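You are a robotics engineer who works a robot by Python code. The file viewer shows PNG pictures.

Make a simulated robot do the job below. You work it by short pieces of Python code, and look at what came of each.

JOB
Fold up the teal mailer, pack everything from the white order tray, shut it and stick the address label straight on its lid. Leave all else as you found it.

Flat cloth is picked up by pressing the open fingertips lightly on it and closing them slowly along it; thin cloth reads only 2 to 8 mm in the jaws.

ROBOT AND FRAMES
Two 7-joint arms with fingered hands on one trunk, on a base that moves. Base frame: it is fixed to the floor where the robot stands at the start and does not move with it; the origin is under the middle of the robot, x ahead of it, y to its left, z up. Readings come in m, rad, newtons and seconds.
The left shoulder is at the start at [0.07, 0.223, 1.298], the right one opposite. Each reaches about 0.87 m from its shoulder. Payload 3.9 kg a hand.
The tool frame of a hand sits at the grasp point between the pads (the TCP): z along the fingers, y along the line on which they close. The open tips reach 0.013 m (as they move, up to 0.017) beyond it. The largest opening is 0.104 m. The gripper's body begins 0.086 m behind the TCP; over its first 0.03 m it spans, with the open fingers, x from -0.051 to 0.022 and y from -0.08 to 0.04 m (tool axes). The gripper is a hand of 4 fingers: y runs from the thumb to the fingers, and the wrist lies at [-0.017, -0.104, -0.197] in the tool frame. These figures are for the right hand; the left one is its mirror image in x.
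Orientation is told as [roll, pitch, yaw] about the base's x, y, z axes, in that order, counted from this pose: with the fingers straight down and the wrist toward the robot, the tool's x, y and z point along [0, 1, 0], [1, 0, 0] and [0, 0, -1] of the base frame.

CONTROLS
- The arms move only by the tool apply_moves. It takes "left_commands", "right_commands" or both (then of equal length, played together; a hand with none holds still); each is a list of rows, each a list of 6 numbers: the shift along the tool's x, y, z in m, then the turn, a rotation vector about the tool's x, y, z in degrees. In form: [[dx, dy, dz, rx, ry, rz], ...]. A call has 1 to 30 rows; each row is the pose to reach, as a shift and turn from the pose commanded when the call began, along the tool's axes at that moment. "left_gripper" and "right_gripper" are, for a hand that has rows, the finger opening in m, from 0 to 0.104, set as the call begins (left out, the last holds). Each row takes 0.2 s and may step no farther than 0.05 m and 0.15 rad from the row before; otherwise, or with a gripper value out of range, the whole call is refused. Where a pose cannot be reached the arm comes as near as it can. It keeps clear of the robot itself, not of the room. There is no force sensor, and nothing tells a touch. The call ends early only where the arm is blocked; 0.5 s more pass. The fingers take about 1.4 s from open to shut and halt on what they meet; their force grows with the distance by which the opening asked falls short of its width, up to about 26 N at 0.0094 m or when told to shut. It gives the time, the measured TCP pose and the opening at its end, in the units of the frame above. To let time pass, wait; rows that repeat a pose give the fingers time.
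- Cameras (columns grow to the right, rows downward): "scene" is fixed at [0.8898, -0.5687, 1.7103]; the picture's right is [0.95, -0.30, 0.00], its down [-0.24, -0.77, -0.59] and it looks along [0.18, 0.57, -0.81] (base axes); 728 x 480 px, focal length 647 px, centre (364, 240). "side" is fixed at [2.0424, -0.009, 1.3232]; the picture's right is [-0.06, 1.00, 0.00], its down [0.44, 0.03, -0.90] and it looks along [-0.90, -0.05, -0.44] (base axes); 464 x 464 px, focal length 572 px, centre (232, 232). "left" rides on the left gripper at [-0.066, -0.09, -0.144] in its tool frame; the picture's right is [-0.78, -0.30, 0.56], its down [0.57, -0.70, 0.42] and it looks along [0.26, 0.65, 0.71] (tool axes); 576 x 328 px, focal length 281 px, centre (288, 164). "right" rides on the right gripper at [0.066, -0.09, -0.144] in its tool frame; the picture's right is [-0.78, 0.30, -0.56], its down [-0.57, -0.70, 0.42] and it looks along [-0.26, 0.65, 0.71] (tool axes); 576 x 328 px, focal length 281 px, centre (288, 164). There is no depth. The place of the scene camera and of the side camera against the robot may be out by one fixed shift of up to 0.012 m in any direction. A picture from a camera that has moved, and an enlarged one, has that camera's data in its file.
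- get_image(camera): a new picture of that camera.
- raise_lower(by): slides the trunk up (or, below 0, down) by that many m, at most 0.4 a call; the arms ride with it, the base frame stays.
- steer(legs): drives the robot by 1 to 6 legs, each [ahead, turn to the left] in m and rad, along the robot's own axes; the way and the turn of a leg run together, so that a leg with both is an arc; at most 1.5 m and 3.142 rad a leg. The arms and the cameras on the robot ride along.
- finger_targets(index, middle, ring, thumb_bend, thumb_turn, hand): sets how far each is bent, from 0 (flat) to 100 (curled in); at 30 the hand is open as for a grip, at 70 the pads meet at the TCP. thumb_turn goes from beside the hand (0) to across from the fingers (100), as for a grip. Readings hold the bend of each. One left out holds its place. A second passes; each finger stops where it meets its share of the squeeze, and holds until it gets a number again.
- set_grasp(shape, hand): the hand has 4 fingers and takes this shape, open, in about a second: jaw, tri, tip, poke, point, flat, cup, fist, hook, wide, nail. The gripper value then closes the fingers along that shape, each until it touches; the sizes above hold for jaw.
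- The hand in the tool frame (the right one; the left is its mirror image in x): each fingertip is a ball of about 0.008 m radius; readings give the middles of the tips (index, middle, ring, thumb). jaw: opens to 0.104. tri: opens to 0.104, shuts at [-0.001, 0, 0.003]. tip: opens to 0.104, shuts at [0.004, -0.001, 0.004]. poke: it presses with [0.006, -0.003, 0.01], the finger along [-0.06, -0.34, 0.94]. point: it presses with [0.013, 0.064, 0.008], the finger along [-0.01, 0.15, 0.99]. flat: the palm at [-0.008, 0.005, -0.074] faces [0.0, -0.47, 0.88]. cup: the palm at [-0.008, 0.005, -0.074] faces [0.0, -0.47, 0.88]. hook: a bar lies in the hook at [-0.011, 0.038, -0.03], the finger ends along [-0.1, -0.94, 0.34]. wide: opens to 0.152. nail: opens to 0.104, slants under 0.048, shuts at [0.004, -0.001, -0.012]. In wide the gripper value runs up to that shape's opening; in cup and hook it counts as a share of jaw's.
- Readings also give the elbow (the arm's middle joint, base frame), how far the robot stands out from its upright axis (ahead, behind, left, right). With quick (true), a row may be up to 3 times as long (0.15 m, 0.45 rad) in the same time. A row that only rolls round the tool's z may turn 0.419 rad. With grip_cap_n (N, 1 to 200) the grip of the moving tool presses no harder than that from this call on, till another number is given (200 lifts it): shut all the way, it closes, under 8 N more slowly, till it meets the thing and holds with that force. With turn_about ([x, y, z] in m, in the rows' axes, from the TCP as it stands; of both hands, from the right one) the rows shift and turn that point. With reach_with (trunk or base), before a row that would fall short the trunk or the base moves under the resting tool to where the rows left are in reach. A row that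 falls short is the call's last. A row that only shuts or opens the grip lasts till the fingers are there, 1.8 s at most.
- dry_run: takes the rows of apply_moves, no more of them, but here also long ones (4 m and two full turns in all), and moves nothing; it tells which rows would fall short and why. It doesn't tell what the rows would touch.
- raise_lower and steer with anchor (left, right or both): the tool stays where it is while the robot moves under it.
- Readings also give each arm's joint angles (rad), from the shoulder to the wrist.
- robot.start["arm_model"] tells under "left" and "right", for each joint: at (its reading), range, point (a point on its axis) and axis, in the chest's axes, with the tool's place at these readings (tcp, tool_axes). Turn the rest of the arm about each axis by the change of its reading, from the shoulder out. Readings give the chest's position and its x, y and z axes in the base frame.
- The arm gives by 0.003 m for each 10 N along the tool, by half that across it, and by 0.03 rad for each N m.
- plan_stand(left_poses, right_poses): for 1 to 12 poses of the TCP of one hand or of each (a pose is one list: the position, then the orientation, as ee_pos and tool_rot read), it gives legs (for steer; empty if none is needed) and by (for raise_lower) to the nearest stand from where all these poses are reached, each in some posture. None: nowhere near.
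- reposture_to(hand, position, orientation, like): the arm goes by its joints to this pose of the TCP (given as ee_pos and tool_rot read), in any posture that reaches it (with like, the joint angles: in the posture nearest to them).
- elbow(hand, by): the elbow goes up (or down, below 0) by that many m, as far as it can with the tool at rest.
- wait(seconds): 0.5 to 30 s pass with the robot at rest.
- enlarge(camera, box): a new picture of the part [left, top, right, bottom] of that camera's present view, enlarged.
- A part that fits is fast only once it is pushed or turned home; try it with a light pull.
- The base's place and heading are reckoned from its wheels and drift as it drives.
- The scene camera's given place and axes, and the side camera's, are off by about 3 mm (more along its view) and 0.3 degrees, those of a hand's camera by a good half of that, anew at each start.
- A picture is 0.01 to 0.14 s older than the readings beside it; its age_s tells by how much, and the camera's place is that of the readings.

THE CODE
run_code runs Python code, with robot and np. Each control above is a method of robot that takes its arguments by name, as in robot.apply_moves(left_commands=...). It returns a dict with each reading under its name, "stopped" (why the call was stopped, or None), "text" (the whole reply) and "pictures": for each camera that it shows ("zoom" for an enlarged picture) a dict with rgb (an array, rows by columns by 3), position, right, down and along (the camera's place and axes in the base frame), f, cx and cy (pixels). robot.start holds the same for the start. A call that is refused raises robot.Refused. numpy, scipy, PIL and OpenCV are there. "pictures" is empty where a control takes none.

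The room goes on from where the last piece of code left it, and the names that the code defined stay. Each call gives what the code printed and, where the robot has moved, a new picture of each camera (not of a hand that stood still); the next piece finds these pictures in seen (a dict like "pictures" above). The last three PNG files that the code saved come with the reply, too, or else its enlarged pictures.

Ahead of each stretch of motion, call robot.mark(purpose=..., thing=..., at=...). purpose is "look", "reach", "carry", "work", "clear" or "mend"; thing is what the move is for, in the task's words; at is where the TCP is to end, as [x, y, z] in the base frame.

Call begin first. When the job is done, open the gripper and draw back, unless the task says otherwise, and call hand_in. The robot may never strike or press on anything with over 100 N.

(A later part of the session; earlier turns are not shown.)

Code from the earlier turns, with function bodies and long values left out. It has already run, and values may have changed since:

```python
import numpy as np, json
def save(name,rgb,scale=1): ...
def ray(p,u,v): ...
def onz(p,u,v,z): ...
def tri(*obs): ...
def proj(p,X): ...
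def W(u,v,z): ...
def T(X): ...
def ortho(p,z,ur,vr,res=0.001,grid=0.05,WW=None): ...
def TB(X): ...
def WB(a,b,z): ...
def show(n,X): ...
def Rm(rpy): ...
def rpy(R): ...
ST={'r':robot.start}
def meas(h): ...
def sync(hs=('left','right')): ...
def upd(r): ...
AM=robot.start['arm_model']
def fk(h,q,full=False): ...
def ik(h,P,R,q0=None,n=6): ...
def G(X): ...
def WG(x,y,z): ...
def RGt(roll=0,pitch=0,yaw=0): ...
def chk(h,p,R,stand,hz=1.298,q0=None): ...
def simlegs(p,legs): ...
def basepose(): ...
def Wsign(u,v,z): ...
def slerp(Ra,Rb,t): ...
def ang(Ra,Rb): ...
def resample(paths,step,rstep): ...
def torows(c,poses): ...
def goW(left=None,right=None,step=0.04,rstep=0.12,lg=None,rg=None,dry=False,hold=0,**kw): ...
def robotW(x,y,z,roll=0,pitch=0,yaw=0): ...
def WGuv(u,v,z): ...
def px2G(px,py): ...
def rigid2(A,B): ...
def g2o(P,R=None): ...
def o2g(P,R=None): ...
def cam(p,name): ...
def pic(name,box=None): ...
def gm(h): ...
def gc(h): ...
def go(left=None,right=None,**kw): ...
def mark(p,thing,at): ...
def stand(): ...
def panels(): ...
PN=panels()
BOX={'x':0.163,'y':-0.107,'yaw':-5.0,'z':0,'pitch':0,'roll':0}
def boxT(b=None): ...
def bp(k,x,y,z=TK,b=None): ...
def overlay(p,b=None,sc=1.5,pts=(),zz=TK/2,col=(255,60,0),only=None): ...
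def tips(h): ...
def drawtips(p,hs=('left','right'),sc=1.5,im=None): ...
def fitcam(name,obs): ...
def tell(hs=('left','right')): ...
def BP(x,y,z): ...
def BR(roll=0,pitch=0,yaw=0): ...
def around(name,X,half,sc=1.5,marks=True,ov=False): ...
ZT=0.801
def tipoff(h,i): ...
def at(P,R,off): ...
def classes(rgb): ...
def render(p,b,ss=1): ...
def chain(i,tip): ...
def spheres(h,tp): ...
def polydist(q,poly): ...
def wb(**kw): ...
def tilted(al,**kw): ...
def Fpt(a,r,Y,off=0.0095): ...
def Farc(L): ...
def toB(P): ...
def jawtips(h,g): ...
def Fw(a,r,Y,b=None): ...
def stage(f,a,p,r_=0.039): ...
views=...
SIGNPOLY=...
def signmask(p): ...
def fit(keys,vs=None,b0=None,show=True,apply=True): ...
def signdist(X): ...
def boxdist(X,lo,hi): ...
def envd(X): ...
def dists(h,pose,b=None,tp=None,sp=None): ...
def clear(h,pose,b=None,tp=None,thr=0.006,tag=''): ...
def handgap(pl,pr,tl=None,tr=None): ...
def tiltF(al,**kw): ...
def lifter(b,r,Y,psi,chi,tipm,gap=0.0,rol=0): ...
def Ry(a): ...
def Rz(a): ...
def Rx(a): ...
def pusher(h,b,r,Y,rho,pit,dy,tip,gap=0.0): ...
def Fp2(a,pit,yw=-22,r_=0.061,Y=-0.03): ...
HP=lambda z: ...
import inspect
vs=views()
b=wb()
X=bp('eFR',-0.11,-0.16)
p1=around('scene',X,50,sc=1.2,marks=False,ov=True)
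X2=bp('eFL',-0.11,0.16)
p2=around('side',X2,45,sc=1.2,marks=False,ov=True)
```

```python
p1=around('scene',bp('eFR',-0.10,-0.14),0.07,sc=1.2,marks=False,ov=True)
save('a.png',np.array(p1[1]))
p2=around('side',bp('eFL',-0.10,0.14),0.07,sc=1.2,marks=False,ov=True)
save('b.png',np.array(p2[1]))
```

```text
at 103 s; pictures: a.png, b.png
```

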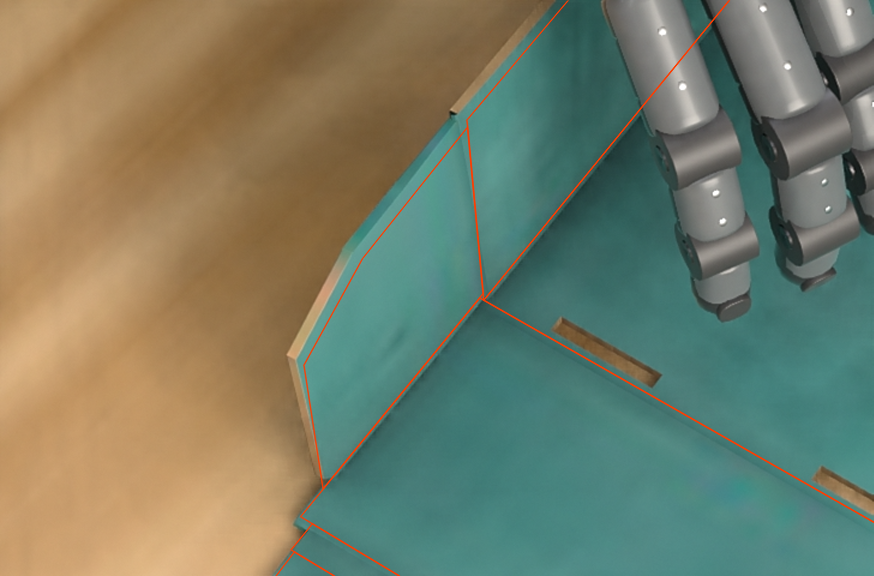

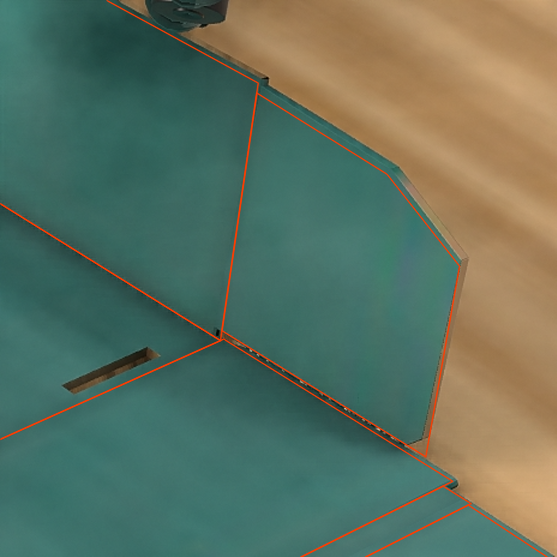

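```python
BOX['F']=86.0
am=robot.start['arm_model']
for h in ['left','right']:
    print(h,[np.round(j['range'],2).tolist() for j in am[h]['joints']] if 'joints' in am[h] else am[h])
print(stand())
P,R=gm('right')
o=chk('right',P,R,stand(),1.2745,np.array(ST['r']['right_joints']) if 'right_joints' in ST['r'] else None)
print(o)
print([k for k in ST['r'].keys()])
import dis
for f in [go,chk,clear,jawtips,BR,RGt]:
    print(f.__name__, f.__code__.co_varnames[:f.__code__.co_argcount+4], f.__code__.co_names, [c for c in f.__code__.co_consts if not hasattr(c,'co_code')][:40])
```

```text
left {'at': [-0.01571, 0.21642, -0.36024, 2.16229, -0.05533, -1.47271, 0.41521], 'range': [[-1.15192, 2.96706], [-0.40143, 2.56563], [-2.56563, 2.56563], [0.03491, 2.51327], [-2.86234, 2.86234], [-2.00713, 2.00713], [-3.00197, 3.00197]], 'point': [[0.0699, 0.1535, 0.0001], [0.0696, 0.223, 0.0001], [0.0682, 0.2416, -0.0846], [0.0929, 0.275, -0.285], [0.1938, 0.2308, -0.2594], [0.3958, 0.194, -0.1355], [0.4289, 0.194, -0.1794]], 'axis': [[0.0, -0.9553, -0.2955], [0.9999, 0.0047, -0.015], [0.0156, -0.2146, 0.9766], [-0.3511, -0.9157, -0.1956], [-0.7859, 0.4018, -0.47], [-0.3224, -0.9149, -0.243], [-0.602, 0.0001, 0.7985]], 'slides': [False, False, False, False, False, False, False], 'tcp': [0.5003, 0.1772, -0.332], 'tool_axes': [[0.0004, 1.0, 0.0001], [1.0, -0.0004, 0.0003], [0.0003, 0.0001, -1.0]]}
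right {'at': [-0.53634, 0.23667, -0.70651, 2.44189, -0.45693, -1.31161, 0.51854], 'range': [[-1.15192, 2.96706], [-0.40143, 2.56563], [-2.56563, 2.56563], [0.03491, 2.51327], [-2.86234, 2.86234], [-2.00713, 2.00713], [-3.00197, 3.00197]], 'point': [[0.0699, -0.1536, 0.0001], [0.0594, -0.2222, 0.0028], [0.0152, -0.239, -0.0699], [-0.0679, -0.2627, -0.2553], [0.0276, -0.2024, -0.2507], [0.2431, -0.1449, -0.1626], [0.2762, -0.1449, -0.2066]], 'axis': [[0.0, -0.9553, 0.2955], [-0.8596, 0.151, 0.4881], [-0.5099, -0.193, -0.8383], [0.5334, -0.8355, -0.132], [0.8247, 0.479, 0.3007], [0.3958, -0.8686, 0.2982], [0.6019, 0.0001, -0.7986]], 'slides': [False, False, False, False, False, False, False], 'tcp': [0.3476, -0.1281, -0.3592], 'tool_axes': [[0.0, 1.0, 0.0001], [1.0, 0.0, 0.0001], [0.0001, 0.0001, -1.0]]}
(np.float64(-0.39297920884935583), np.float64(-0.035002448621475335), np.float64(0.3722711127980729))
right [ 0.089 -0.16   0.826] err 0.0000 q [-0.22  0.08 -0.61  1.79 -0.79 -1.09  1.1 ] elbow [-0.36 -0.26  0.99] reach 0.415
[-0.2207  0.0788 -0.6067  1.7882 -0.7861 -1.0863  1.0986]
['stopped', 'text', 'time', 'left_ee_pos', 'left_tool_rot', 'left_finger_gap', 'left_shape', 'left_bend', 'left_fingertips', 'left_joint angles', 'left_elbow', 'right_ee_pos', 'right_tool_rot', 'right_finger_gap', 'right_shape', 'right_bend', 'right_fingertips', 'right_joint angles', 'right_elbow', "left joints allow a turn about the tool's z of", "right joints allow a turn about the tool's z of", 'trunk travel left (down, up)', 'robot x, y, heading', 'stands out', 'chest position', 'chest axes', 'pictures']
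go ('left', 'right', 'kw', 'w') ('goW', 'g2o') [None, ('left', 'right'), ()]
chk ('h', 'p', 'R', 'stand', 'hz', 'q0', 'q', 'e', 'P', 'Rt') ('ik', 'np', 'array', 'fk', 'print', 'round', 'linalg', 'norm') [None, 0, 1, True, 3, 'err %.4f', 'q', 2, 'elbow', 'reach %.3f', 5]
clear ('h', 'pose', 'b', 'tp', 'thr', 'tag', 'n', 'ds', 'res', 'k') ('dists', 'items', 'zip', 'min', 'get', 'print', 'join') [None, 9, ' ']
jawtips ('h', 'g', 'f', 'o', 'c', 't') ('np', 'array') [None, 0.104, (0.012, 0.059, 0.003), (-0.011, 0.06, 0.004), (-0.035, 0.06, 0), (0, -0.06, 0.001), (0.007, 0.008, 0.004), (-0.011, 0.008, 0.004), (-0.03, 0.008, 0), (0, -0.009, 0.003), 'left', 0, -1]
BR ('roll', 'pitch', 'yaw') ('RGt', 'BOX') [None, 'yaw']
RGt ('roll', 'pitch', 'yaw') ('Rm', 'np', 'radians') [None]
at 103 s; pictures: none, as the robot has not moved
```

```python
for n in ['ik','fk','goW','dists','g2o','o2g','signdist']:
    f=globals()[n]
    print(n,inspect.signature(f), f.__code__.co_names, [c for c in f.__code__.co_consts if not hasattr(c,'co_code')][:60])
print(SIGNPOLY)
print(ST['r']['trunk travel left (down, up)'], ST['r']['stands out'], ST['r']['chest position'])
dis.dis(chk)
```

```text
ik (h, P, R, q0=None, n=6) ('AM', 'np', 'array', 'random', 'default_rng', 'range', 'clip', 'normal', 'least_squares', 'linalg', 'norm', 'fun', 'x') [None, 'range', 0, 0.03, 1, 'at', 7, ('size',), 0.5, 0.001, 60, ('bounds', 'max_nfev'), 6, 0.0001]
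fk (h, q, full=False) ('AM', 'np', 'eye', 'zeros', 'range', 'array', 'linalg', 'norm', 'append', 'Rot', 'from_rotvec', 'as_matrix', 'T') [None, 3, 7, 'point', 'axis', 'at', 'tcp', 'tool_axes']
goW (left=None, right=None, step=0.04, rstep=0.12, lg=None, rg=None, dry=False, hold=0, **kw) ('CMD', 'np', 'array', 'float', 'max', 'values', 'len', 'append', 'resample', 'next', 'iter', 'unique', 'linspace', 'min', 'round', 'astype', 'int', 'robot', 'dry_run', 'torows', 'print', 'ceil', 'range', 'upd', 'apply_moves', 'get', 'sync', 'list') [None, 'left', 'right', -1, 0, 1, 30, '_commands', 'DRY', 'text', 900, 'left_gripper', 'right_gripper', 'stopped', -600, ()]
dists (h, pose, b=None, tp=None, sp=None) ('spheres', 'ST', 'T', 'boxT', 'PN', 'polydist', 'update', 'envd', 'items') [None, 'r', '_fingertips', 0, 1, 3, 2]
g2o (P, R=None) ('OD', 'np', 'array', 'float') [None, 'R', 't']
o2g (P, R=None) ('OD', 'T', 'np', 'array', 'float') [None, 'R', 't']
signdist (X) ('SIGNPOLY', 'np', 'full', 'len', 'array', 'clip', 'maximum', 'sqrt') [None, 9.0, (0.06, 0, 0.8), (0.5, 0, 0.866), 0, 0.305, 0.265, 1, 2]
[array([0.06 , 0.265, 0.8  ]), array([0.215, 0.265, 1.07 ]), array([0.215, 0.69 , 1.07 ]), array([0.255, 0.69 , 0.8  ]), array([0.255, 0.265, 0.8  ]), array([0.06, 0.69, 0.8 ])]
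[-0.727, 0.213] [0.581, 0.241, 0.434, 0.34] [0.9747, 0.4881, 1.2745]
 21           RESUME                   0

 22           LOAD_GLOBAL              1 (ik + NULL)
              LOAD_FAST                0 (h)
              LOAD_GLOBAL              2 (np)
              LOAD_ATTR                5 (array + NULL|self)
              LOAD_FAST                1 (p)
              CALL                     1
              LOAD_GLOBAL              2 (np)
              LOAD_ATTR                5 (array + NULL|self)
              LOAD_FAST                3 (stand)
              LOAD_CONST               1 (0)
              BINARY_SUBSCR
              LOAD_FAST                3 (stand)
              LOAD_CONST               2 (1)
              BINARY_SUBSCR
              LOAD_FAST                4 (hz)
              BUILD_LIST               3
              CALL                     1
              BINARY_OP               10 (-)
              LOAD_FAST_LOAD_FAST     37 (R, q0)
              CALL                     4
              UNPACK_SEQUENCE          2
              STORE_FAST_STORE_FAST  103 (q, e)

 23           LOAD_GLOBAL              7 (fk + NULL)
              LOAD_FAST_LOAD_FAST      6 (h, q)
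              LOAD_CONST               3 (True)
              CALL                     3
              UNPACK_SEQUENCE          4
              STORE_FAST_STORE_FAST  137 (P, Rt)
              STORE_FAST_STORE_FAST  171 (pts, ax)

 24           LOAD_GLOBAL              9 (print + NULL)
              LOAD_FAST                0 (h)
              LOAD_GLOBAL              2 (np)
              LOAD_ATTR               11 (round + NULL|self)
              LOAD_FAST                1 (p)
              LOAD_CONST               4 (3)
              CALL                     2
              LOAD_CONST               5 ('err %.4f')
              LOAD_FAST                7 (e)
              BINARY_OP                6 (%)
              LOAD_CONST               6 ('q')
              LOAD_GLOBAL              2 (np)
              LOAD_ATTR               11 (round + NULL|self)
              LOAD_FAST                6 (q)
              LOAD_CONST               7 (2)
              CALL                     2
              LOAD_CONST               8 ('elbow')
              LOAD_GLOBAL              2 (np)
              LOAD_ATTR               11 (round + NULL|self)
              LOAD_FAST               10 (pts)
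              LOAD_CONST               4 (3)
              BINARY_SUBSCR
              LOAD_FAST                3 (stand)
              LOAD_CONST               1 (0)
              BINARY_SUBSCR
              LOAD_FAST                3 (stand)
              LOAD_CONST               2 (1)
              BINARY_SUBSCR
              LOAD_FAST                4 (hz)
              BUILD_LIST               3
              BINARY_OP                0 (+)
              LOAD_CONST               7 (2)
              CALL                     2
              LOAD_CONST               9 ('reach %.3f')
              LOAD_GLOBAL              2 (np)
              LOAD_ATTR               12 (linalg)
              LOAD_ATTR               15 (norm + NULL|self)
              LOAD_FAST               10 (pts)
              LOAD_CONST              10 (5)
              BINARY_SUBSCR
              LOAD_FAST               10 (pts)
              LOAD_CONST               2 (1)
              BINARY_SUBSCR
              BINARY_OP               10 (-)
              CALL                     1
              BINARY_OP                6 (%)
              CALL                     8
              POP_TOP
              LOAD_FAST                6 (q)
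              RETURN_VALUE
at 103 s; pictures: none, as the robot has not moved
```

```python
from scipy.optimize import least_squares
from scipy.spatial.transform import Rotation as Rot
def RNG(h): return np.array(AM[h]['range'])
def ikc(h,P,R,q0,wreg=0.004):
    rg=RNG(h); lo=rg[:,0]+0.03; hi=rg[:,1]-0.03; mid=(lo+hi)/2
    def f(q):
        p,r=fk(h,q)[:2]
        return np.r_[(p-P),0.2*Rot.from_matrix(R.T@r).as_rotvec(),wreg*(q-q0)*0.3,0.0006*((q-mid)/((hi-lo)/2))**3]
    s=least_squares(f,np.clip(q0,lo+1e-4,hi-1e-4),bounds=(lo,hi),max_nfev=80)
    return s.x,np.linalg.norm(s.fun[:6])
def pathik(h,poses,st,hz,q0=None,show=True,every=1):
    q=np.array(ST['r'][h+'_joint angles']) if q0 is None else np.array(q0)
    o=np.array([st[0],st[1],hz]); out=[]
    for i,(P,R) in enumerate(poses):
        for _ in range(3 if i==0 else 1): q,e=ikc(h,np.array(P)-o,R,q)
        pts=fk(h,q,True)[2]
        rg=RNG(h); mg=np.minimum(q-rg[:,0],rg[:,1]-q)
        out.append((q.copy(),e,mg.min()))
        if show and (i%every==0 or i==len(poses)-1): print(h[0],i,np.round(P,3),'e %.4f'%e,'q',np.round(q,2),'mg %.2f(%d)'%(mg.min(),mg.argmin()+1),'elb',np.round(pts[3]+o,2),'wr',np.round(pts[5]+o,2))
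    return out
def bR(b): return Rz(b['yaw']) if False else Rot.from_euler('z',b['yaw'],degrees=True).as_matrix()
def bpt(b,X): return bR(b)@np.array(X,float)+np.array([b['x'],b['y'],ZT])
print(BP(0,0,0), bpt(BOX,[0,0,0]))
CUP={'left':np.array([[-0.0164,0.0988,-0.028],[0.0114,0.1095,-0.026],[0.039,0.101,-0.028],[-0.054,0.040,-0.035]])}
CUP['right']=CUP['left']*[-1,1,1]
def unit(v): v=np.array(v,float); return v/np.linalg.norm(v)
def flatR(d,m):
    d=unit(d); m=unit(np.array(m)-np.dot(m,d)*d)
    y=0.883*d-0.469*m; z=0.469*d+0.883*m; y=unit(y); z=unit(z)
    return np.c_[np.cross(y,z),y,z]
def rotv(ax,deg): return Rot.from_rotvec(unit(ax)*np.radians(deg)).as_matrix()
def Bpush(b,beta,r=0.06,Y=0.105,inc=35,sw=10,lag=0,gap=0.0,h='left'):
    be=np.radians(beta); u=np.array([np.cos(be),0,np.sin(be)]); n=np.array([-np.sin(be),0,np.cos(be)]); ey=np.array([0,1.,0])
    c=np.array([0.0723,Y,0.0015])+r*u-(0.010+gap)*n
    b2=np.radians(beta+lag); u2=np.array([np.cos(b2),0,np.sin(b2)]); n2=np.array([-np.sin(b2),0,np.cos(b2)])
    w=-ey*np.cos(np.radians(sw))-u2*np.sin(np.radians(sw))
    i=np.radians(inc); d=np.cos(i)*w+np.sin(i)*n2; m=-np.sin(i)*w+np.cos(i)*n2
    R=bR(b)@flatR(d,m)
    return bpt(b,c)-R@CUP[h][1],R
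b2=wb(x=-0.191,y=-0.162,yaw=90)
for st,hz in [((-0.70,-0.035),1.15),((-0.75,-0.035),1.05),((-0.80,-0.035),1.15)]:
    print(st,hz)
    ps=[Bpush(b2,be) for be in range(170,-1,-10)]
    o=pathik('left',ps,st,hz,every=3)
```

```text
[ 0.1338 -0.1086  0.801 ] [ 0.1338 -0.1086  0.801 ]
(-0.7, -0.035) 1.15
l 0 [-0.404 -0.179  0.816] e 0.0000 q [ 0.7   0.19 -1.51  2.11  0.17 -1.9   2.01] mg 0.11(6) elb [-0.43  0.19  0.93] wr [-0.49 -0.14  1.02]
l 3 [-0.404 -0.161  0.859] e 0.0000 q [ 0.43  0.56 -1.44  2.41 -0.12 -1.37  2.07] mg 0.11(4) elb [-0.5   0.31  0.92] wr [-0.49 -0.03  1.02]
l 6 [-0.404 -0.123  0.887] e 0.0000 q [-0.03  0.85 -1.19  2.43 -0.34 -0.51  2.19] mg 0.09(4) elb [-0.63  0.39  0.94] wr [-0.49  0.07  0.96]
l 9 [-0.404 -0.076  0.892] e 0.0000 q [-0.4   0.75 -0.9   2.19 -0.21  0.3   2.13] mg 0.33(4) elb [-0.73  0.36  0.94] wr [-0.49  0.13  0.85]
l 12 [-0.404 -0.033  0.873] e 0.0000 q [-0.32  0.6  -0.96  1.81  0.05  0.95  2.12] mg 0.70(4) elb [-0.71  0.33  0.91] wr [-0.49  0.12  0.74]
l 15 [-0.404 -0.005  0.836] e 0.0000 q [-0.15  0.33 -1.09  1.33  0.27  1.54  2.24] mg 0.46(6) elb [-0.66  0.26  0.87] wr [-0.49  0.06  0.64]
l 17 [-0.404  0.001  0.805] e 0.0000 q [-0.04  0.07 -1.15  0.95  0.45  1.92  2.41] mg 0.09(6) elb [-0.63  0.18  0.86] wr [-0.49 -0.    0.6 ]
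(-0.75, -0.035) 1.05
l 0 [-0.404 -0.179  0.816] e 0.0000 q [ 1.41  0.39 -1.46  2.25  0.87 -1.72  2.34] mg 0.26(4) elb [-0.37  0.19  1.02] wr [-0.49 -0.14  1.02]
l 3 [-0.404 -0.161  0.859] e 0.0001 q [ 0.58  0.44 -1.14  2.48  0.22 -1.6   1.95] mg 0.03(4) elb [-0.5   0.27  0.83] wr [-0.49 -0.03  1.02]
l 6 [-0.404 -0.123  0.887] e 0.0241 q [-0.54 -0.37 -0.83  2.48  0.16 -1.39  0.78] mg 0.03(2) elb [-0.78  0.06  0.81] wr [-0.46  0.06  0.95]
l 9 [-0.404 -0.076  0.892] e 0.0132 q [-0.73 -0.37 -0.42  2.48  1.11 -1.3   0.51] mg 0.03(2) elb [-0.82  0.06  0.83] wr [-0.47  0.13  0.84]
l 12 [-0.404 -0.033  0.873] e 0.0000 q [-0.68 -0.15 -0.22  2.23  1.93 -1.13  0.3 ] mg 0.25(2) elb [-0.83  0.12  0.81] wr [-0.49  0.12  0.74]
l 15 [-0.404 -0.005  0.836] e 0.0000 q [-0.55 -0.19 -0.18  1.76  2.5  -1.34  0.09] mg 0.21(2) elb [-0.8   0.12  0.79] wr [-0.49  0.06  0.64]
l 17 [-0.404  0.001  0.805] e 0.0000 q [-0.43 -0.28 -0.19  1.43  2.77 -1.54  0.06] mg 0.10(5) elb [-0.76  0.1   0.78] wr [-0.49 -0.    0.6 ]
(-0.8, -0.035) 1.15
l 0 [-0.404 -0.179  0.816] e 0.0000 q [ 0.96  0.31 -1.45  1.98  0.44 -1.66  2.02] mg 0.34(6) elb [-0.47  0.21  1.  ] wr [-0.49 -0.14  1.02]
l 3 [-0.404 -0.161  0.859] e 0.0000 q [ 0.66  0.63 -1.31  2.25  0.19 -1.18  2.08] mg 0.26(4) elb [-0.54  0.32  0.96] wr [-0.49 -0.03  1.02]
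l 6 [-0.404 -0.123  0.887] e 0.0000 q [ 0.21  0.81 -1.07  2.27  0.03 -0.48  2.1 ] mg 0.24(4) elb [-0.66  0.38  0.94] wr [-0.49  0.07  0.96]
l 9 [-0.404 -0.076  0.892] e 0.0000 q [-0.05  0.76 -0.93  2.06  0.15  0.24  2.04] mg 0.45(4) elb [-0.73  0.37  0.92] wr [-0.49  0.13  0.85]
l 12 [-0.404 -0.033  0.873] e 0.0000 q [-0.    0.61 -1.02  1.68  0.33  0.92  2.1 ] mg 0.83(4) elb [-0.72  0.33  0.9 ] wr [-0.49  0.12  0.74]
l 15 [-0.404 -0.005  0.836] e 0.0000 q [ 0.12  0.29 -1.12  1.16  0.49  1.54  2.28] mg 0.47(6) elb [-0.68  0.24  0.87] wr [-0.49  0.06  0.64]
l 17 [-0.404  0.001  0.805] e 0.0000 q [ 0.26 -0.06 -1.17  0.63  0.72  1.96  2.52] mg 0.05(6) elb [-0.65  0.14  0.87] wr [-0.49 -0.    0.6 ]
at 103 s; pictures: none, as the robot has not moved
```

```python
def Fpinch(b,Y,r=0.04,a=None,pit=None,dyaw=0):
    a=b['F'] if a is None else a
    pit=a-75.5 if pit is None else pit
    A=np.radians(a); c=np.array([-0.0723-r*np.cos(A),Y,0.0015+r*np.sin(A)])
    return bpt(b,c),RGt(0,pit,b['yaw']+dyaw)
for st,hz in [((-0.76,-0.035),1.2),((-0.80,-0.035),1.15),((-0.76,-0.10),1.2)]:
    print(st,hz)
    ps=[Fpinch(b2,0.06),Fpinch(b2,0.06,0.015,86,8),Fpinch(b2,0.06,0.02,60,-18)]
    o=pathik('right',ps,st,hz)
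    ps=[Bpush(b2,be,inc=28,lag=-8) for be in range(170,-1,-10)]
    o=pathik('left',ps,st,hz,every=4)
for be in [0,30,60,90,120,150,168]:
    bb=dict(b2); bb['B']=be
    clear('left',Bpush(b2,be,inc=28,lag=-8),bb,tp=CUP['left'],thr=0.012,tag='B%d'%be)
```

```text
(-0.76, -0.035) 1.2
r 0 [-0.251 -0.237  0.842] e 0.0000 q [ 0.34  0.59 -0.29  1.84  1.11 -1.68 -0.96] mg 0.33(6) elb [-0.56 -0.4   0.98] wr [-0.23 -0.3   1.05]
r 1 [-0.251 -0.235  0.817] e 0.0000 q [ 0.32  0.6  -0.32  1.79  1.14 -1.59 -1.01] mg 0.41(6) elb [-0.57 -0.41  0.98] wr [-0.23 -0.31  1.03]
r 2 [-0.251 -0.244  0.82 ] e 0.0000 q [ 0.25  0.55 -0.06  1.6   1.52 -1.59 -1.3 ] mg 0.42(6) elb [-0.59 -0.4   0.97] wr [-0.23 -0.4   0.97]
l 0 [-0.402 -0.184  0.807] e 0.0794 q [ 2.72 -0.37 -2.27  1.92  2.83  0.13  1.65] mg 0.03(2) elb [-0.58 -0.07  1.36] wr [-0.42 -0.11  1.05]
l 4 [-0.402 -0.159  0.867] e 0.0220 q [ 1.2   0.7  -1.81  2.25  2.83  1.01 -0.06] mg 0.03(5) elb [-0.41  0.3   1.14] wr [-0.51  0.02  0.95]
l 8 [-0.402 -0.101  0.896] e 0.0000 q [ 0.82  0.92 -1.81  2.22  1.82  0.89  0.76] mg 0.29(4) elb [-0.5   0.38  1.08] wr [-0.51  0.09  0.87]
l 12 [-0.402 -0.038  0.882] e 0.0000 q [ 0.54  0.67 -1.82  1.69  1.15  1.44  1.58] mg 0.56(6) elb [-0.54  0.33  0.99] wr [-0.51  0.09  0.74]
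l 16 [-0.402  0.     0.83 ] e 0.0000 q [ 0.29  0.11 -1.58  0.87  1.04  1.97  2.31] mg 0.03(6) elb [-0.6   0.19  0.92] wr [-0.51  0.01  0.63]
l 17 [-0.402  0.004  0.814] e 0.0059 q [ 0.11 -0.21 -0.94  0.48  0.55  1.98  2.71] mg 0.03(6) elb [-0.64  0.1   0.93] wr [-0.51 -0.02  0.62]
(-0.8, -0.035) 1.15
r 0 [-0.251 -0.237  0.842] e 0.0000 q [ 0.5   0.57 -0.26  1.73  1.15 -1.76 -0.94] mg 0.25(6) elb [-0.56 -0.39  0.95] wr [-0.23 -0.3   1.05]
r 1 [-0.251 -0.235  0.817] e 0.0000 q [ 0.48  0.6  -0.29  1.69  1.19 -1.67 -0.98] mg 0.33(6) elb [-0.57 -0.4   0.95] wr [-0.23 -0.31  1.03]
r 2 [-0.251 -0.244  0.82 ] e 0.0000 q [ 0.4   0.56 -0.05  1.52  1.54 -1.64 -1.23] mg 0.36(6) elb [-0.59 -0.4   0.94] wr [-0.23 -0.4   0.97]
l 0 [-0.402 -0.184  0.807] e 0.0000 q [ 0.66  0.27 -1.38  1.96  0.04 -1.61  1.9 ] mg 0.39(6) elb [-0.54  0.22  0.93] wr [-0.51 -0.12  0.99]
l 4 [-0.402 -0.159  0.867] e 0.0000 q [ 0.24  0.57 -1.15  2.22 -0.15 -0.88  2.04] mg 0.29(4) elb [-0.64  0.32  0.9 ] wr [-0.51  0.01  0.97]
l 8 [-0.402 -0.101  0.896] e 0.0000 q [-0.18  0.57 -0.87  2.09 -0.06  0.05  2.07] mg 0.42(4) elb [-0.77  0.33  0.9 ] wr [-0.51  0.09  0.87]
l 12 [-0.402 -0.038  0.882] e 0.0000 q [-0.14  0.45 -0.92  1.68  0.26  0.89  2.15] mg 0.83(4) elb [-0.76  0.29  0.88] wr [-0.51  0.09  0.74]
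l 16 [-0.402  0.     0.83 ] e 0.0000 q [ 0.06  0.12 -1.05  1.08  0.57  1.62  2.44] mg 0.38(6) elb [-0.7   0.2   0.86] wr [-0.51  0.01  0.63]
l 17 [-0.402  0.004  0.814] e 0.0000 q [ 0.12 -0.01 -1.06  0.9   0.67  1.79  2.56] mg 0.22(6) elb [-0.68  0.16  0.86] wr [-0.51 -0.02  0.62]
(-0.76, -0.1) 1.2
r 0 [-0.251 -0.237  0.842] e 0.0000 q [ 0.44  0.64 -0.51  1.86  1.15 -1.53 -0.79] mg 0.47(6) elb [-0.54 -0.47  1.  ] wr [-0.23 -0.3   1.05]
r 1 [-0.251 -0.235  0.817] e 0.0000 q [ 0.42  0.64 -0.53  1.81  1.17 -1.46 -0.84] mg 0.55(6) elb [-0.55 -0.47  0.99] wr [-0.23 -0.31  1.03]
r 2 [-0.251 -0.244  0.82 ] e 0.0000 q [ 0.28  0.59 -0.25  1.68  1.54 -1.41 -1.19] mg 0.60(6) elb [-0.58 -0.47  0.97] wr [-0.23 -0.4   0.97]
l 0 [-0.402 -0.184  0.807] e 0.0745 q [ 2.7  -0.37 -2.35  2.07  2.83  0.31  1.61] mg 0.03(2) elb [-0.57 -0.13  1.36] wr [-0.42 -0.11  1.04]
l 4 [-0.402 -0.159  0.867] e 0.0067 q [ 1.53  0.74 -2.11  2.37  2.83  1.05  0.23] mg 0.03(5) elb [-0.4   0.22  1.22] wr [-0.51  0.01  0.96]
l 8 [-0.402 -0.101  0.896] e 0.0000 q [ 1.06  1.02 -2.14  2.26  1.71  1.09  0.96] mg 0.25(4) elb [-0.48  0.32  1.14] wr [-0.51  0.09  0.87]
l 12 [-0.402 -0.038  0.882] e 0.0000 q [ 0.62  0.8  -1.95  1.73  1.17  1.57  1.64] mg 0.43(6) elb [-0.53  0.3   1.02] wr [-0.51  0.09  0.74]
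l 16 [-0.402  0.     0.83 ] e 0.0000 q [ 0.26  0.3  -1.54  1.03  1.02  1.98  2.35] mg 0.03(6) elb [-0.61  0.18  0.93] wr [-0.51  0.01  0.63]
l 17 [-0.402  0.004  0.814] e 0.0001 q [ 0.1   0.06 -1.15  0.75  0.77  1.98  2.67] mg 0.03(6) elb [-0.65  0.11  0.91] wr [-0.51 -0.02  0.62]
B0 left B/idxT:12 B/mid3:7 B/midT:0 B/ring2:10 B/ring3:4 B/ringT:-1 lid/idxT:7 lid/midT:10 eBL/mid3:12 eBL/midT:11 eBL/ring2:8 eBL/ring3:3 eBL/ringT:-0 dL/idxT:7 table/midT:10
B30 left B/idxT:12 B/mid3:7 B/midT:0 B/ring2:10 B/ring3:4 B/ringT:-1 lid/idxT:7 lid/midT:10 eBL/mid3:12 eBL/midT:11 eBL/ring2:8 eBL/ring3:3 eBL/ringT:-0 dL/idxT:7
B60 left B/idxT:12 B/mid3:7 B/midT:0 B/ring2:10 B/ring3:4 B/ringT:-1 lid/idxT:7 lid/midT:10 eBL/mid3:12 eBL/midT:11 eBL/ring2:8 eBL/ring3:3 eBL/ringT:-0 dL/idxT:7
B90 left B/idxT:12 B/mid3:7 B/midT:0 B/ring2:10 B/ring3:4 B/ringT:-1 lid/idxT:7 lid/midT:10 eBL/mid3:12 eBL/midT:11 eBL/ring2:8 eBL/ring3:3 eBL/ringT:-0 dL/idxT:7
B120 left B/idxT:12 B/mid3:7 B/midT:0 B/ring2:10 B/ring3:4 B/ringT:-1 lid/idxT:7 lid/midT:10 eBL/mid3:12 eBL/midT:11 eBL/ring2:8 eBL/ring3:3 eBL/ringT:-0 dL/idxT:7
B150 left B/idxT:12 B/mid3:7 B/midT:0 B/ring2:10 B/ring3:4 B/ringT:-1 lid/idxT:7 lid/midT:10 eBL/mid3:12 eBL/midT:11 eBL/ring2:8 eBL/ring3:3 eBL/ringT:-0 dL/idxT:7
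B168 left base/ring3:10 base/ringT:6 B/idxT:12 B/mid3:7 B/midT:0 B/ring2:10 B/ring3:4 B/ringT:-1 lid/idxT:7 lid/midT:10 eBL/mid3:12 eBL/midT:11 eBL/ring2:8 eBL/ring3:3 eBL/ringT:-0 oL/ring3:10 oL/ringT:6 dL/idxT:7
at 103 s; pictures: none, as the robot has not moved
```

```python
from scipy.spatial.transform import Slerp
def lerp(a,b,t):
    R=Slerp([0,1],Rot.from_matrix([a[1],b[1]]))(t).as_matrix()
    return (np.array(a[0])*(1-t)+np.array(b[0])*t,R)
def dens(poses,n=5):
    out=[poses[0]]
    for a,b in zip(poses[:-1],poses[1:]): out+=[lerp(a,b,t) for t in np.linspace(0,1,n+1)[1:]]
    return out
b=wb()
YH=0.075
L0=gc('left'); R0=gc('right')
Lp=[(L0[0]+[0.0,0.03,0.05],RGt(0,8,-90)),(np.array([0.05,0.13,0.97]),RGt(0,5,-65)),(np.array([-0.05,0.19,0.99]),RGt(0,0,-30))]
PF=Fpinch(b,YH)
Rp=[lerp(R0,PF,0.08),lerp(R0,PF,0.45),PF]
for l,r_ in zip(dens([L0]+Lp,3),dens([R0]+Rp,3)):
    g=handgap(l,r_,CUP['left'],jawtips('right',0.06))
    print(np.round(l[0],3),np.round(r_[0],3),'gap',g)
    clear('right',r_,b,tp=jawtips('right',0.06),thr=0.006,tag='R')
    clear('left',l,b,tp=CUP['left'],thr=0.012,tag='L')
pathik('left',dens([L0]+Lp,3),stand(),1.2745,every=3)
def boxfrom(Pp,yaw,Xp):
    bb=wb(yaw=yaw); c=np.array(Pp)[:2]-(bR(bb)@np.array(Xp))[:2]; bb['x'],bb['y']=c; return bb
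Xp=bR(b).T@(PF[0]-np.array([b['x'],b['y'],ZT]))
print(Xp)
Pend=bpt(b2,Xp)+[0.366,0,0]
turn=[]
for t in np.linspace(0,1,9):
    yw=b['yaw']+(90-b['yaw'])*t
    P=PF[0]*(1-t)+Pend*t+np.array([-0.03*np.sin(np.pi*t),0,0.001*min(1,4*t)])
    turn.append((P,RGt(0,10.5,yw)))
    bb=boxfrom(P,yw,Xp)
    pts=np.array([bp(k,x,y,0,bb) for k in PN for x,y in PN[k][2]])
    print(round(t,2),'x',np.round([pts[:,0].min(),pts[:,0].max()],3),'y',np.round([pts[:,1].min(),pts[:,1].max()],3),'com',np.round(bpt(bb,[0.073,0,0])[:2],3))
o=pathik('right',turn,stand(),1.2745,every=2)
```

```text
[0.116 0.027 0.864] [ 0.09  -0.16   0.827] gap (0.055, 'midT', 'idx1')
R right F/th3:3 F/thT:-1
L left F/thT:10
[0.116 0.037 0.881] [ 0.089 -0.157  0.827] gap (0.058, 'midT', 'idx1')
R right F/th3:4 F/thT:0
L left 
[0.116 0.047 0.898] [ 0.088 -0.154  0.827] gap (0.062, 'thT', 'cam')
R right F/th3:5 F/thT:1
L left 
[0.116 0.057 0.914] [ 0.087 -0.151  0.828] gap (0.064, 'thT', 'cam')
R right F/th3:6 F/thT:2
L left 
[0.094 0.081 0.933] [ 0.082 -0.136  0.83 ] gap (0.062, 'thT', 'cam')
R right 
L left 
[0.072 0.106 0.951] [ 0.077 -0.121  0.832] gap (0.064, 'thT', 'cam')
R right 
L left 
[0.05 0.13 0.97] [ 0.073 -0.106  0.834] gap (0.072, 'thT', 'cam')
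R right 
L left 
[0.017 0.15  0.977] [ 0.066 -0.084  0.837] gap (0.069, 'thT', 'cam')
R right 
L left 
[-0.017  0.17   0.983] [ 0.059 -0.062  0.839] gap (0.072, 'thT', 'cam')
R right 
L left 
[-0.05  0.19  0.99] [ 0.053 -0.04   0.842] gap (0.081, 'thT', 'cam')
R right 
L left 
l 0 [0.116 0.027 0.864] e 0.0000 q [ 1.3   0.88 -1.68  1.74  1.78 -0.65 -0.72] mg 0.77(4) elb [-0.06  0.33  1.26] wr [0.14 0.1  1.07]
l 3 [0.116 0.057 0.914] e 0.0000 q [ 1.31  1.04 -1.6   1.88  1.77 -0.72 -0.65] mg 0.64(4) elb [-0.08  0.37  1.28] wr [0.13 0.13 1.12]
l 6 [0.05 0.13 0.97] e 0.0000 q [ 1.23  1.54 -1.6   2.36  1.4  -0.58 -0.05] mg 0.15(4) elb [-0.19  0.45  1.33] wr [0.03 0.22 1.17]
l 9 [-0.05  0.19  0.99] e 0.0003 q [-0.26  2.4  -0.46  2.48 -0.92 -0.17  2.71] mg 0.03(4) elb [-0.27  0.4   1.47] wr [-0.13  0.26  1.19]
[-0.0751  0.075   0.0414]
0.0 x [0.04  0.497] y [-0.394  0.177] com [ 0.206 -0.102]
0.12 x [0.001 0.507] y [-0.403  0.169] com [ 0.21  -0.098]
0.25 x [-0.039  0.504] y [-0.403  0.156] com [ 0.209 -0.092]
0.38 x [-0.072  0.49 ] y [-0.392  0.168] com [ 0.206 -0.085]
0.5 x [-0.098  0.465] y [-0.371  0.194] com [ 0.202 -0.08 ]
0.62 x [-0.114  0.446] y [-0.343  0.213] com [ 0.196 -0.077]
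0.75 x [-0.12   0.448] y [-0.308  0.219] com [ 0.191 -0.077]
0.88 x [-0.116  0.457] y [-0.269  0.214] com [ 0.184 -0.081]
1.0 x [-0.107  0.457] y [-0.241  0.195] com [ 0.175 -0.089]
r 0 [ 0.053 -0.04   0.842] e 0.0000 q [ 0.08  0.14 -0.81  1.85 -0.16 -1.46  0.76] mg 0.54(2) elb [-0.28 -0.28  0.99] wr [-0.01 -0.06  1.05]
r 2 [ 0.043 -0.089  0.843] e 0.0000 q [ 0.07  0.38 -0.75  2.01  0.14 -1.36  0.41] mg 0.50(4) elb [-0.28 -0.35  1.  ] wr [-0.01 -0.13  1.06]
r 4 [ 0.046 -0.139  0.843] e 0.0000 q [ 0.1   0.59 -0.67  2.07  0.52 -1.27  0.01] mg 0.45(4) elb [-0.27 -0.4   1.03] wr [ 0.01 -0.2   1.06]
r 6 [ 0.067 -0.188  0.843] e 0.0000 q [ 0.19  0.74 -0.59  1.99  0.91 -1.24 -0.45] mg 0.53(4) elb [-0.24 -0.44  1.06] wr [ 0.06 -0.26  1.06]
r 8 [ 0.1   -0.237  0.843] e 0.0000 q [ 0.35  0.8  -0.57  1.78  1.23 -1.33 -0.96] mg 0.68(6) elb [-0.2  -0.45  1.09] wr [ 0.12 -0.3   1.06]
at 103 s; pictures: none, as the robot has not moved
```

```python
Lp=[(L0[0]+[0.0,0.03,0.045],RGt(0,8,-88)),(np.array([0.10,0.11,0.94]),RGt(0,3,-68)),(np.array([0.07,0.15,0.94]),RGt(0,-5,-45))]
for l,r_ in zip(dens([L0]+Lp,2),dens([R0]+Rp,2)):
    print(handgap(l,r_,CUP['left'],jawtips('right',0.06)),end=' '); clear('left',l,b,tp=CUP['left'],thr=0.05,tag='L')
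o=pathik('left',dens([L0]+Lp,3),stand(),1.2745,every=9)
mark('reach','front wall of the mailer',PF[0])
r=go(left=Lp,right=Rp,step=0.025,rg=0.045)
r=go(right=[PF],rg=0.0,grip_cap_n=200)
tell()
```

```text
(0.055, 'midT', 'idx1') L left F/idx1:45 F/idx2:34 F/idx3:32 F/idxT:30 F/th2:28 F/th3:19 F/thT:10 eFL/th2:31 eFL/th3:25 eFL/thT:22
(0.062, 'midT', 'idx1') L left F/idx3:46 F/idxT:42 F/th2:49 F/th3:41 F/thT:32 eFL/th3:43 eFL/thT:36
(0.065, 'thT', 'cam') L left 
(0.072, 'thT', 'cam') L left 
(0.081, 'thT', 'cam') L left 
(0.079, 'thT', 'cam') L left 
(0.078, 'thT', 'cam') L left 
l 0 [0.116 0.027 0.864] e 0.0000 q [ 1.3   0.88 -1.68  1.74  1.78 -0.65 -0.72] mg 0.77(4) elb [-0.06  0.33  1.26] wr [0.14 0.1  1.07]
l 9 [0.07 0.15 0.94] e 0.0000 q [ 0.74  1.57 -1.36  2.32  0.67 -0.37  0.63] mg 0.20(4) elb [-0.23  0.47  1.28] wr [-0.    0.25  1.13]
left P [0.0672 0.1484 0.94  ] rpy [  0.1  -4.8 -44.9] err mm [-2.8 -1.6  0. ] gap 0.0601 bend [0.0, 0.0, 0.0, 36.0, 24.0] q [ 1.    1.57 -1.67  2.3   0.52 -0.3   0.82] elb [-0.22  0.46  1.31]
right P [ 0.0501 -0.0407  0.8409] rpy [-0.2 10.5  5.1] err mm [-2.5 -0.6 -1.5] gap 0.0076 bend [68.0, 69.0, 70.0, 66.0, 100.0] q [ 0.12  0.22 -0.85  1.88 -0.12 -1.47  0.83] elb [-0.27 -0.29  0.99]
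t 107.7 chest z 1.2743
at 108 s; pictures: scene, right, left, side
```

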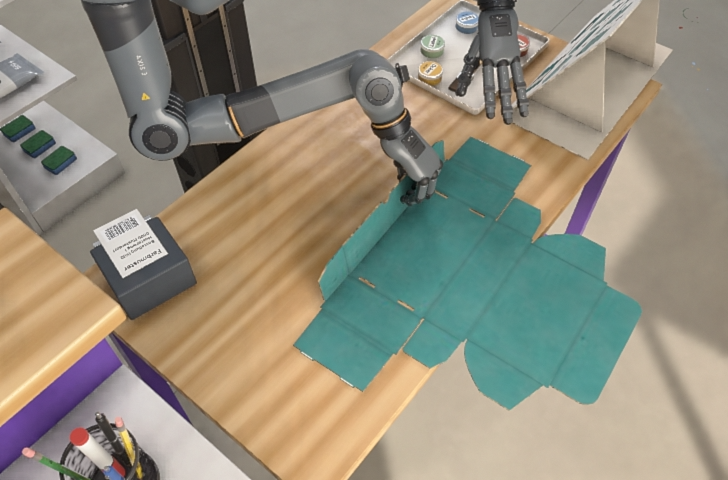

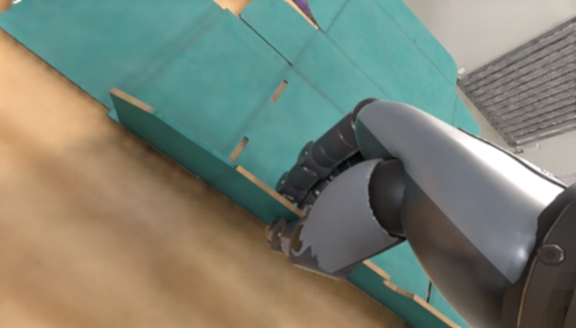

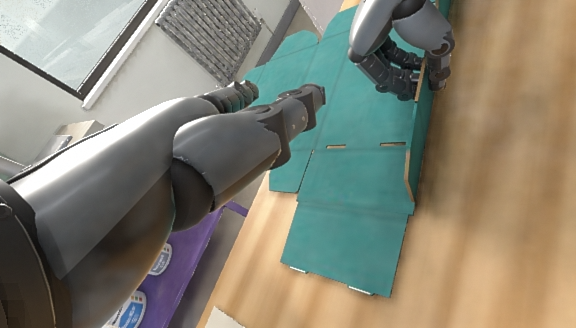

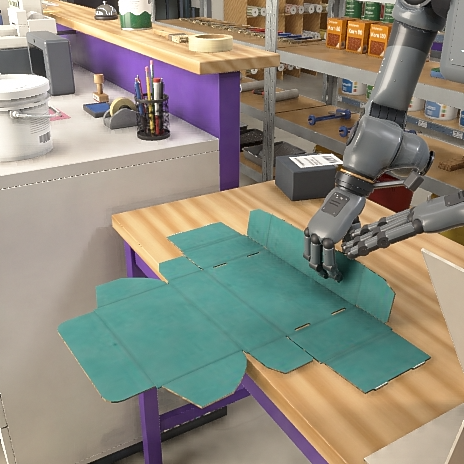

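```python
mark('carry','mailer blank, turned to bring its end to the table edge',turn[-1][0])
r=go(right=turn[1:],step=0.03,rstep=0.11)
tell(['right'])
bb=boxfrom(gm('right')[0],90,Xp)
for k in ['x','y','yaw']: BOX[k]=bb[k]
print(fit(['x','y','yaw','F'],views()))
```

```text
right P [ 0.0995 -0.2372  0.8424] rpy [-0.1 10.3 90.2] err mm [-0.5 -0.1 -1. ] gap 0.0039 bend [70.0, 71.0, 72.0, 68.0, 100.0] q [ 0.35  0.86 -0.6   1.8   1.28 -1.29 -0.95] elb [-0.2  -0.45  1.1 ]
t 111.5 chest z 1.2743
fit {'x': 0.1812, 'y': -0.1814, 'yaw': 79.1265, 'F': 94.7135} cost 36213 -> 2947
{'x': np.float64(0.18117697093400084), 'y': np.float64(-0.1814259593175283), 'yaw': np.float64(79.12646785363555), 'z': 0, 'pitch': 0, 'roll': 0, 'F': np.float64(94.71351420307164), 'B': 0, 'lid': 0, 'tuck': 0.0, 'eFL': 0.0, 'eBL': 0.0, 'oL': 0.0, 'sL': 0.0, 'iL': 0.0, 'dL': 0.0, 'eFR': 0.0, 'eBR': 0.0, 'oR': 0.0, 'sR': 0.0, 'iR': 0.0, 'dR': 0.0}
at 111 s; pictures: scene, right, side, a.png, b.png
```

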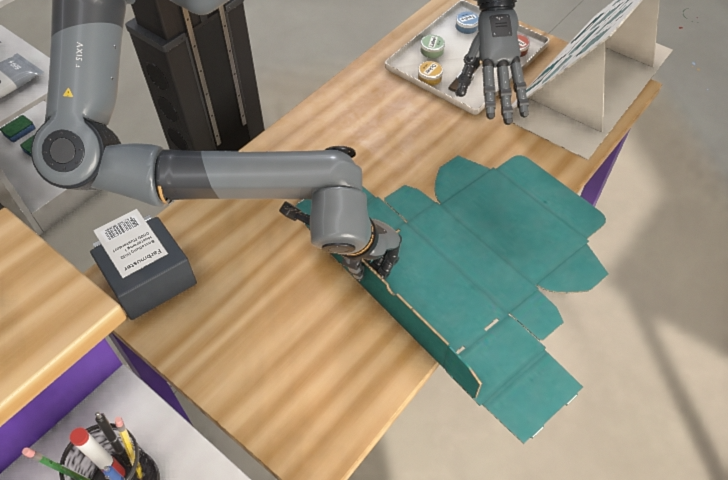

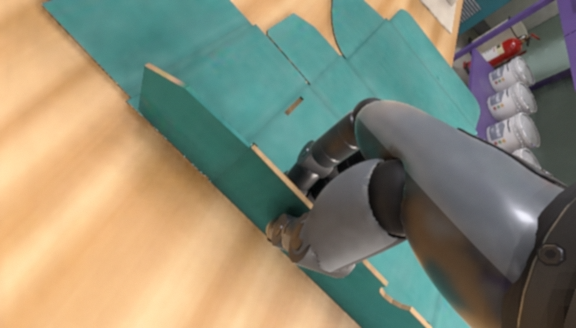

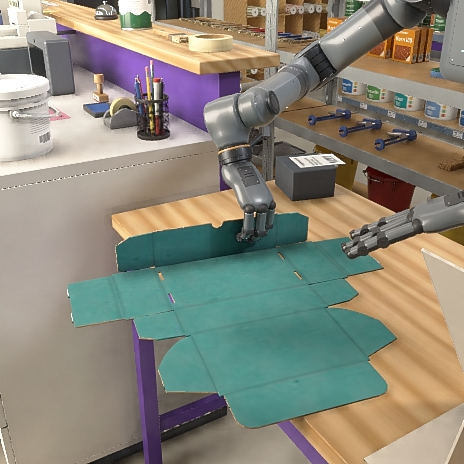

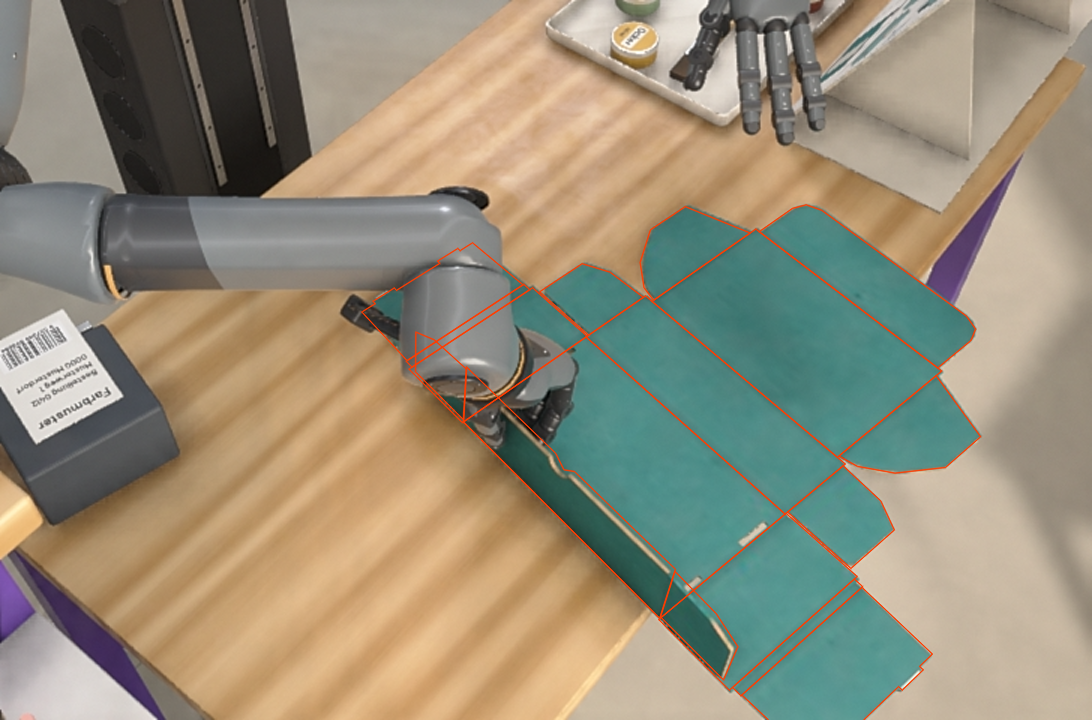

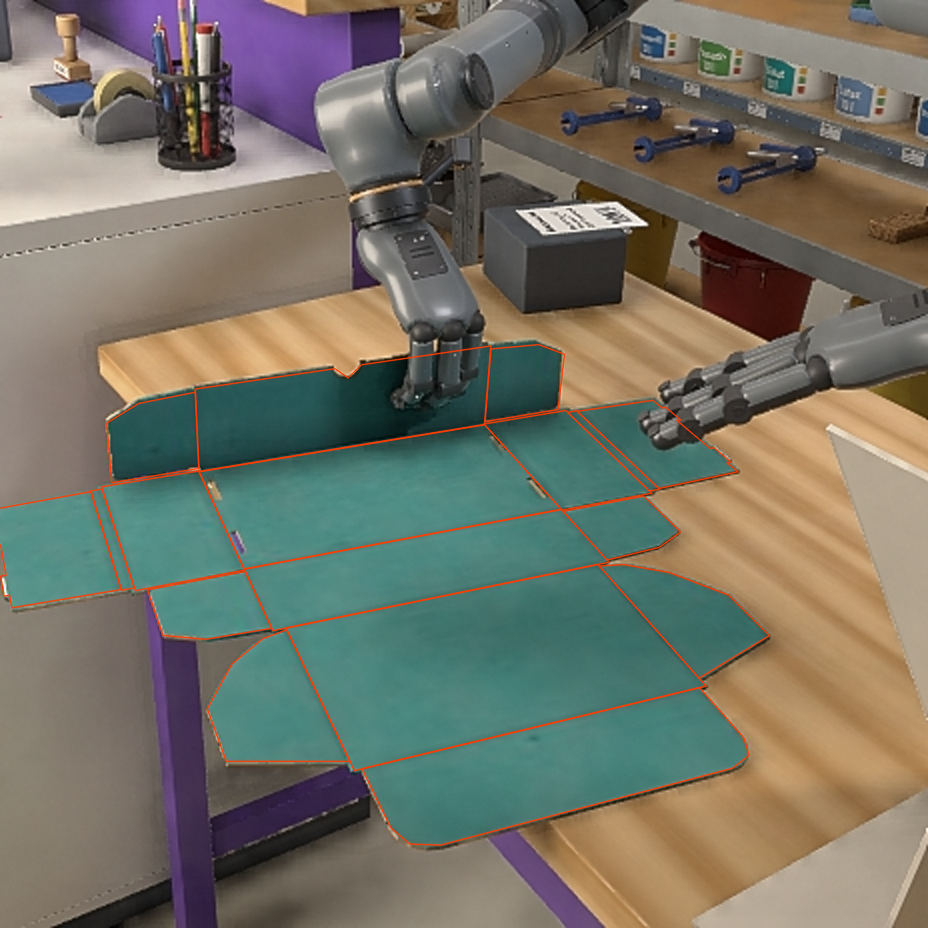

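```python
P,R=gc('right')
mark('carry','mailer blank to the near table edge',P+[-0.366,0,0])
r=go(right=[(P+[0,0,0.0005],RGt(0,8,102))],rstep=0.11)
r=upd(robot.steer(legs=[[-0.366,0.0]])); sync()
print(ST['r']['stopped'],stand())
tell()
bb=boxfrom(gm('right')[0],90,Xp)
for k in ['x','y','yaw']: BOX[k]=bb[k]
print(fit(['x','y','yaw','F'],views()))
```

```text
None (np.float64(-0.7561800283369612), np.float64(-0.034539065915870665), np.float64(0.6587500103634848))
left P [-0.2949  0.1442  0.9391] rpy [  0.2  -4.8 -45.1] err mm [0. 0. 0.] gap 0.0601 bend [0.0, 0.0, 0.0, 36.0, 24.0] q [ 1.    1.57 -1.66  2.3   0.52 -0.31  0.82] elb [-0.58  0.46  1.3 ]
right P [-0.2643 -0.2408  0.8434] rpy [  0.2   7.8 102.1] err mm [0. 0. 0.] gap 0.0031 bend [70.0, 71.0, 72.0, 69.0, 100.0] q [ 0.4   0.85 -0.61  1.73  1.39 -1.36 -1.19] elb [-0.55 -0.45  1.1 ]
t 115.2 chest z 1.2737
fit {'x': -0.2, 'y': -0.1692, 'yaw': 90.7674, 'F': 89.3445} cost 5005 -> 1382
{'x': np.float64(-0.20001030228408626), 'y': np.float64(-0.16921336962310382), 'yaw': np.float64(90.76737226236207), 'z': 0, 'pitch': 0, 'roll': 0, 'F': np.float64(89.34454300799567), 'B': 0, 'lid': 0, 'tuck': 0.0, 'eFL': 0.0, 'eBL': 0.0, 'oL': 0.0, 'sL': 0.0, 'iL': 0.0, 'dL': 0.0, 'eFR': 0.0, 'eBR': 0.0, 'oR': 0.0, 'sR': 0.0, 'iR': 0.0, 'dR': 0.0}
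at 115 s; pictures: scene, right, left, side, a.png, b.png
```

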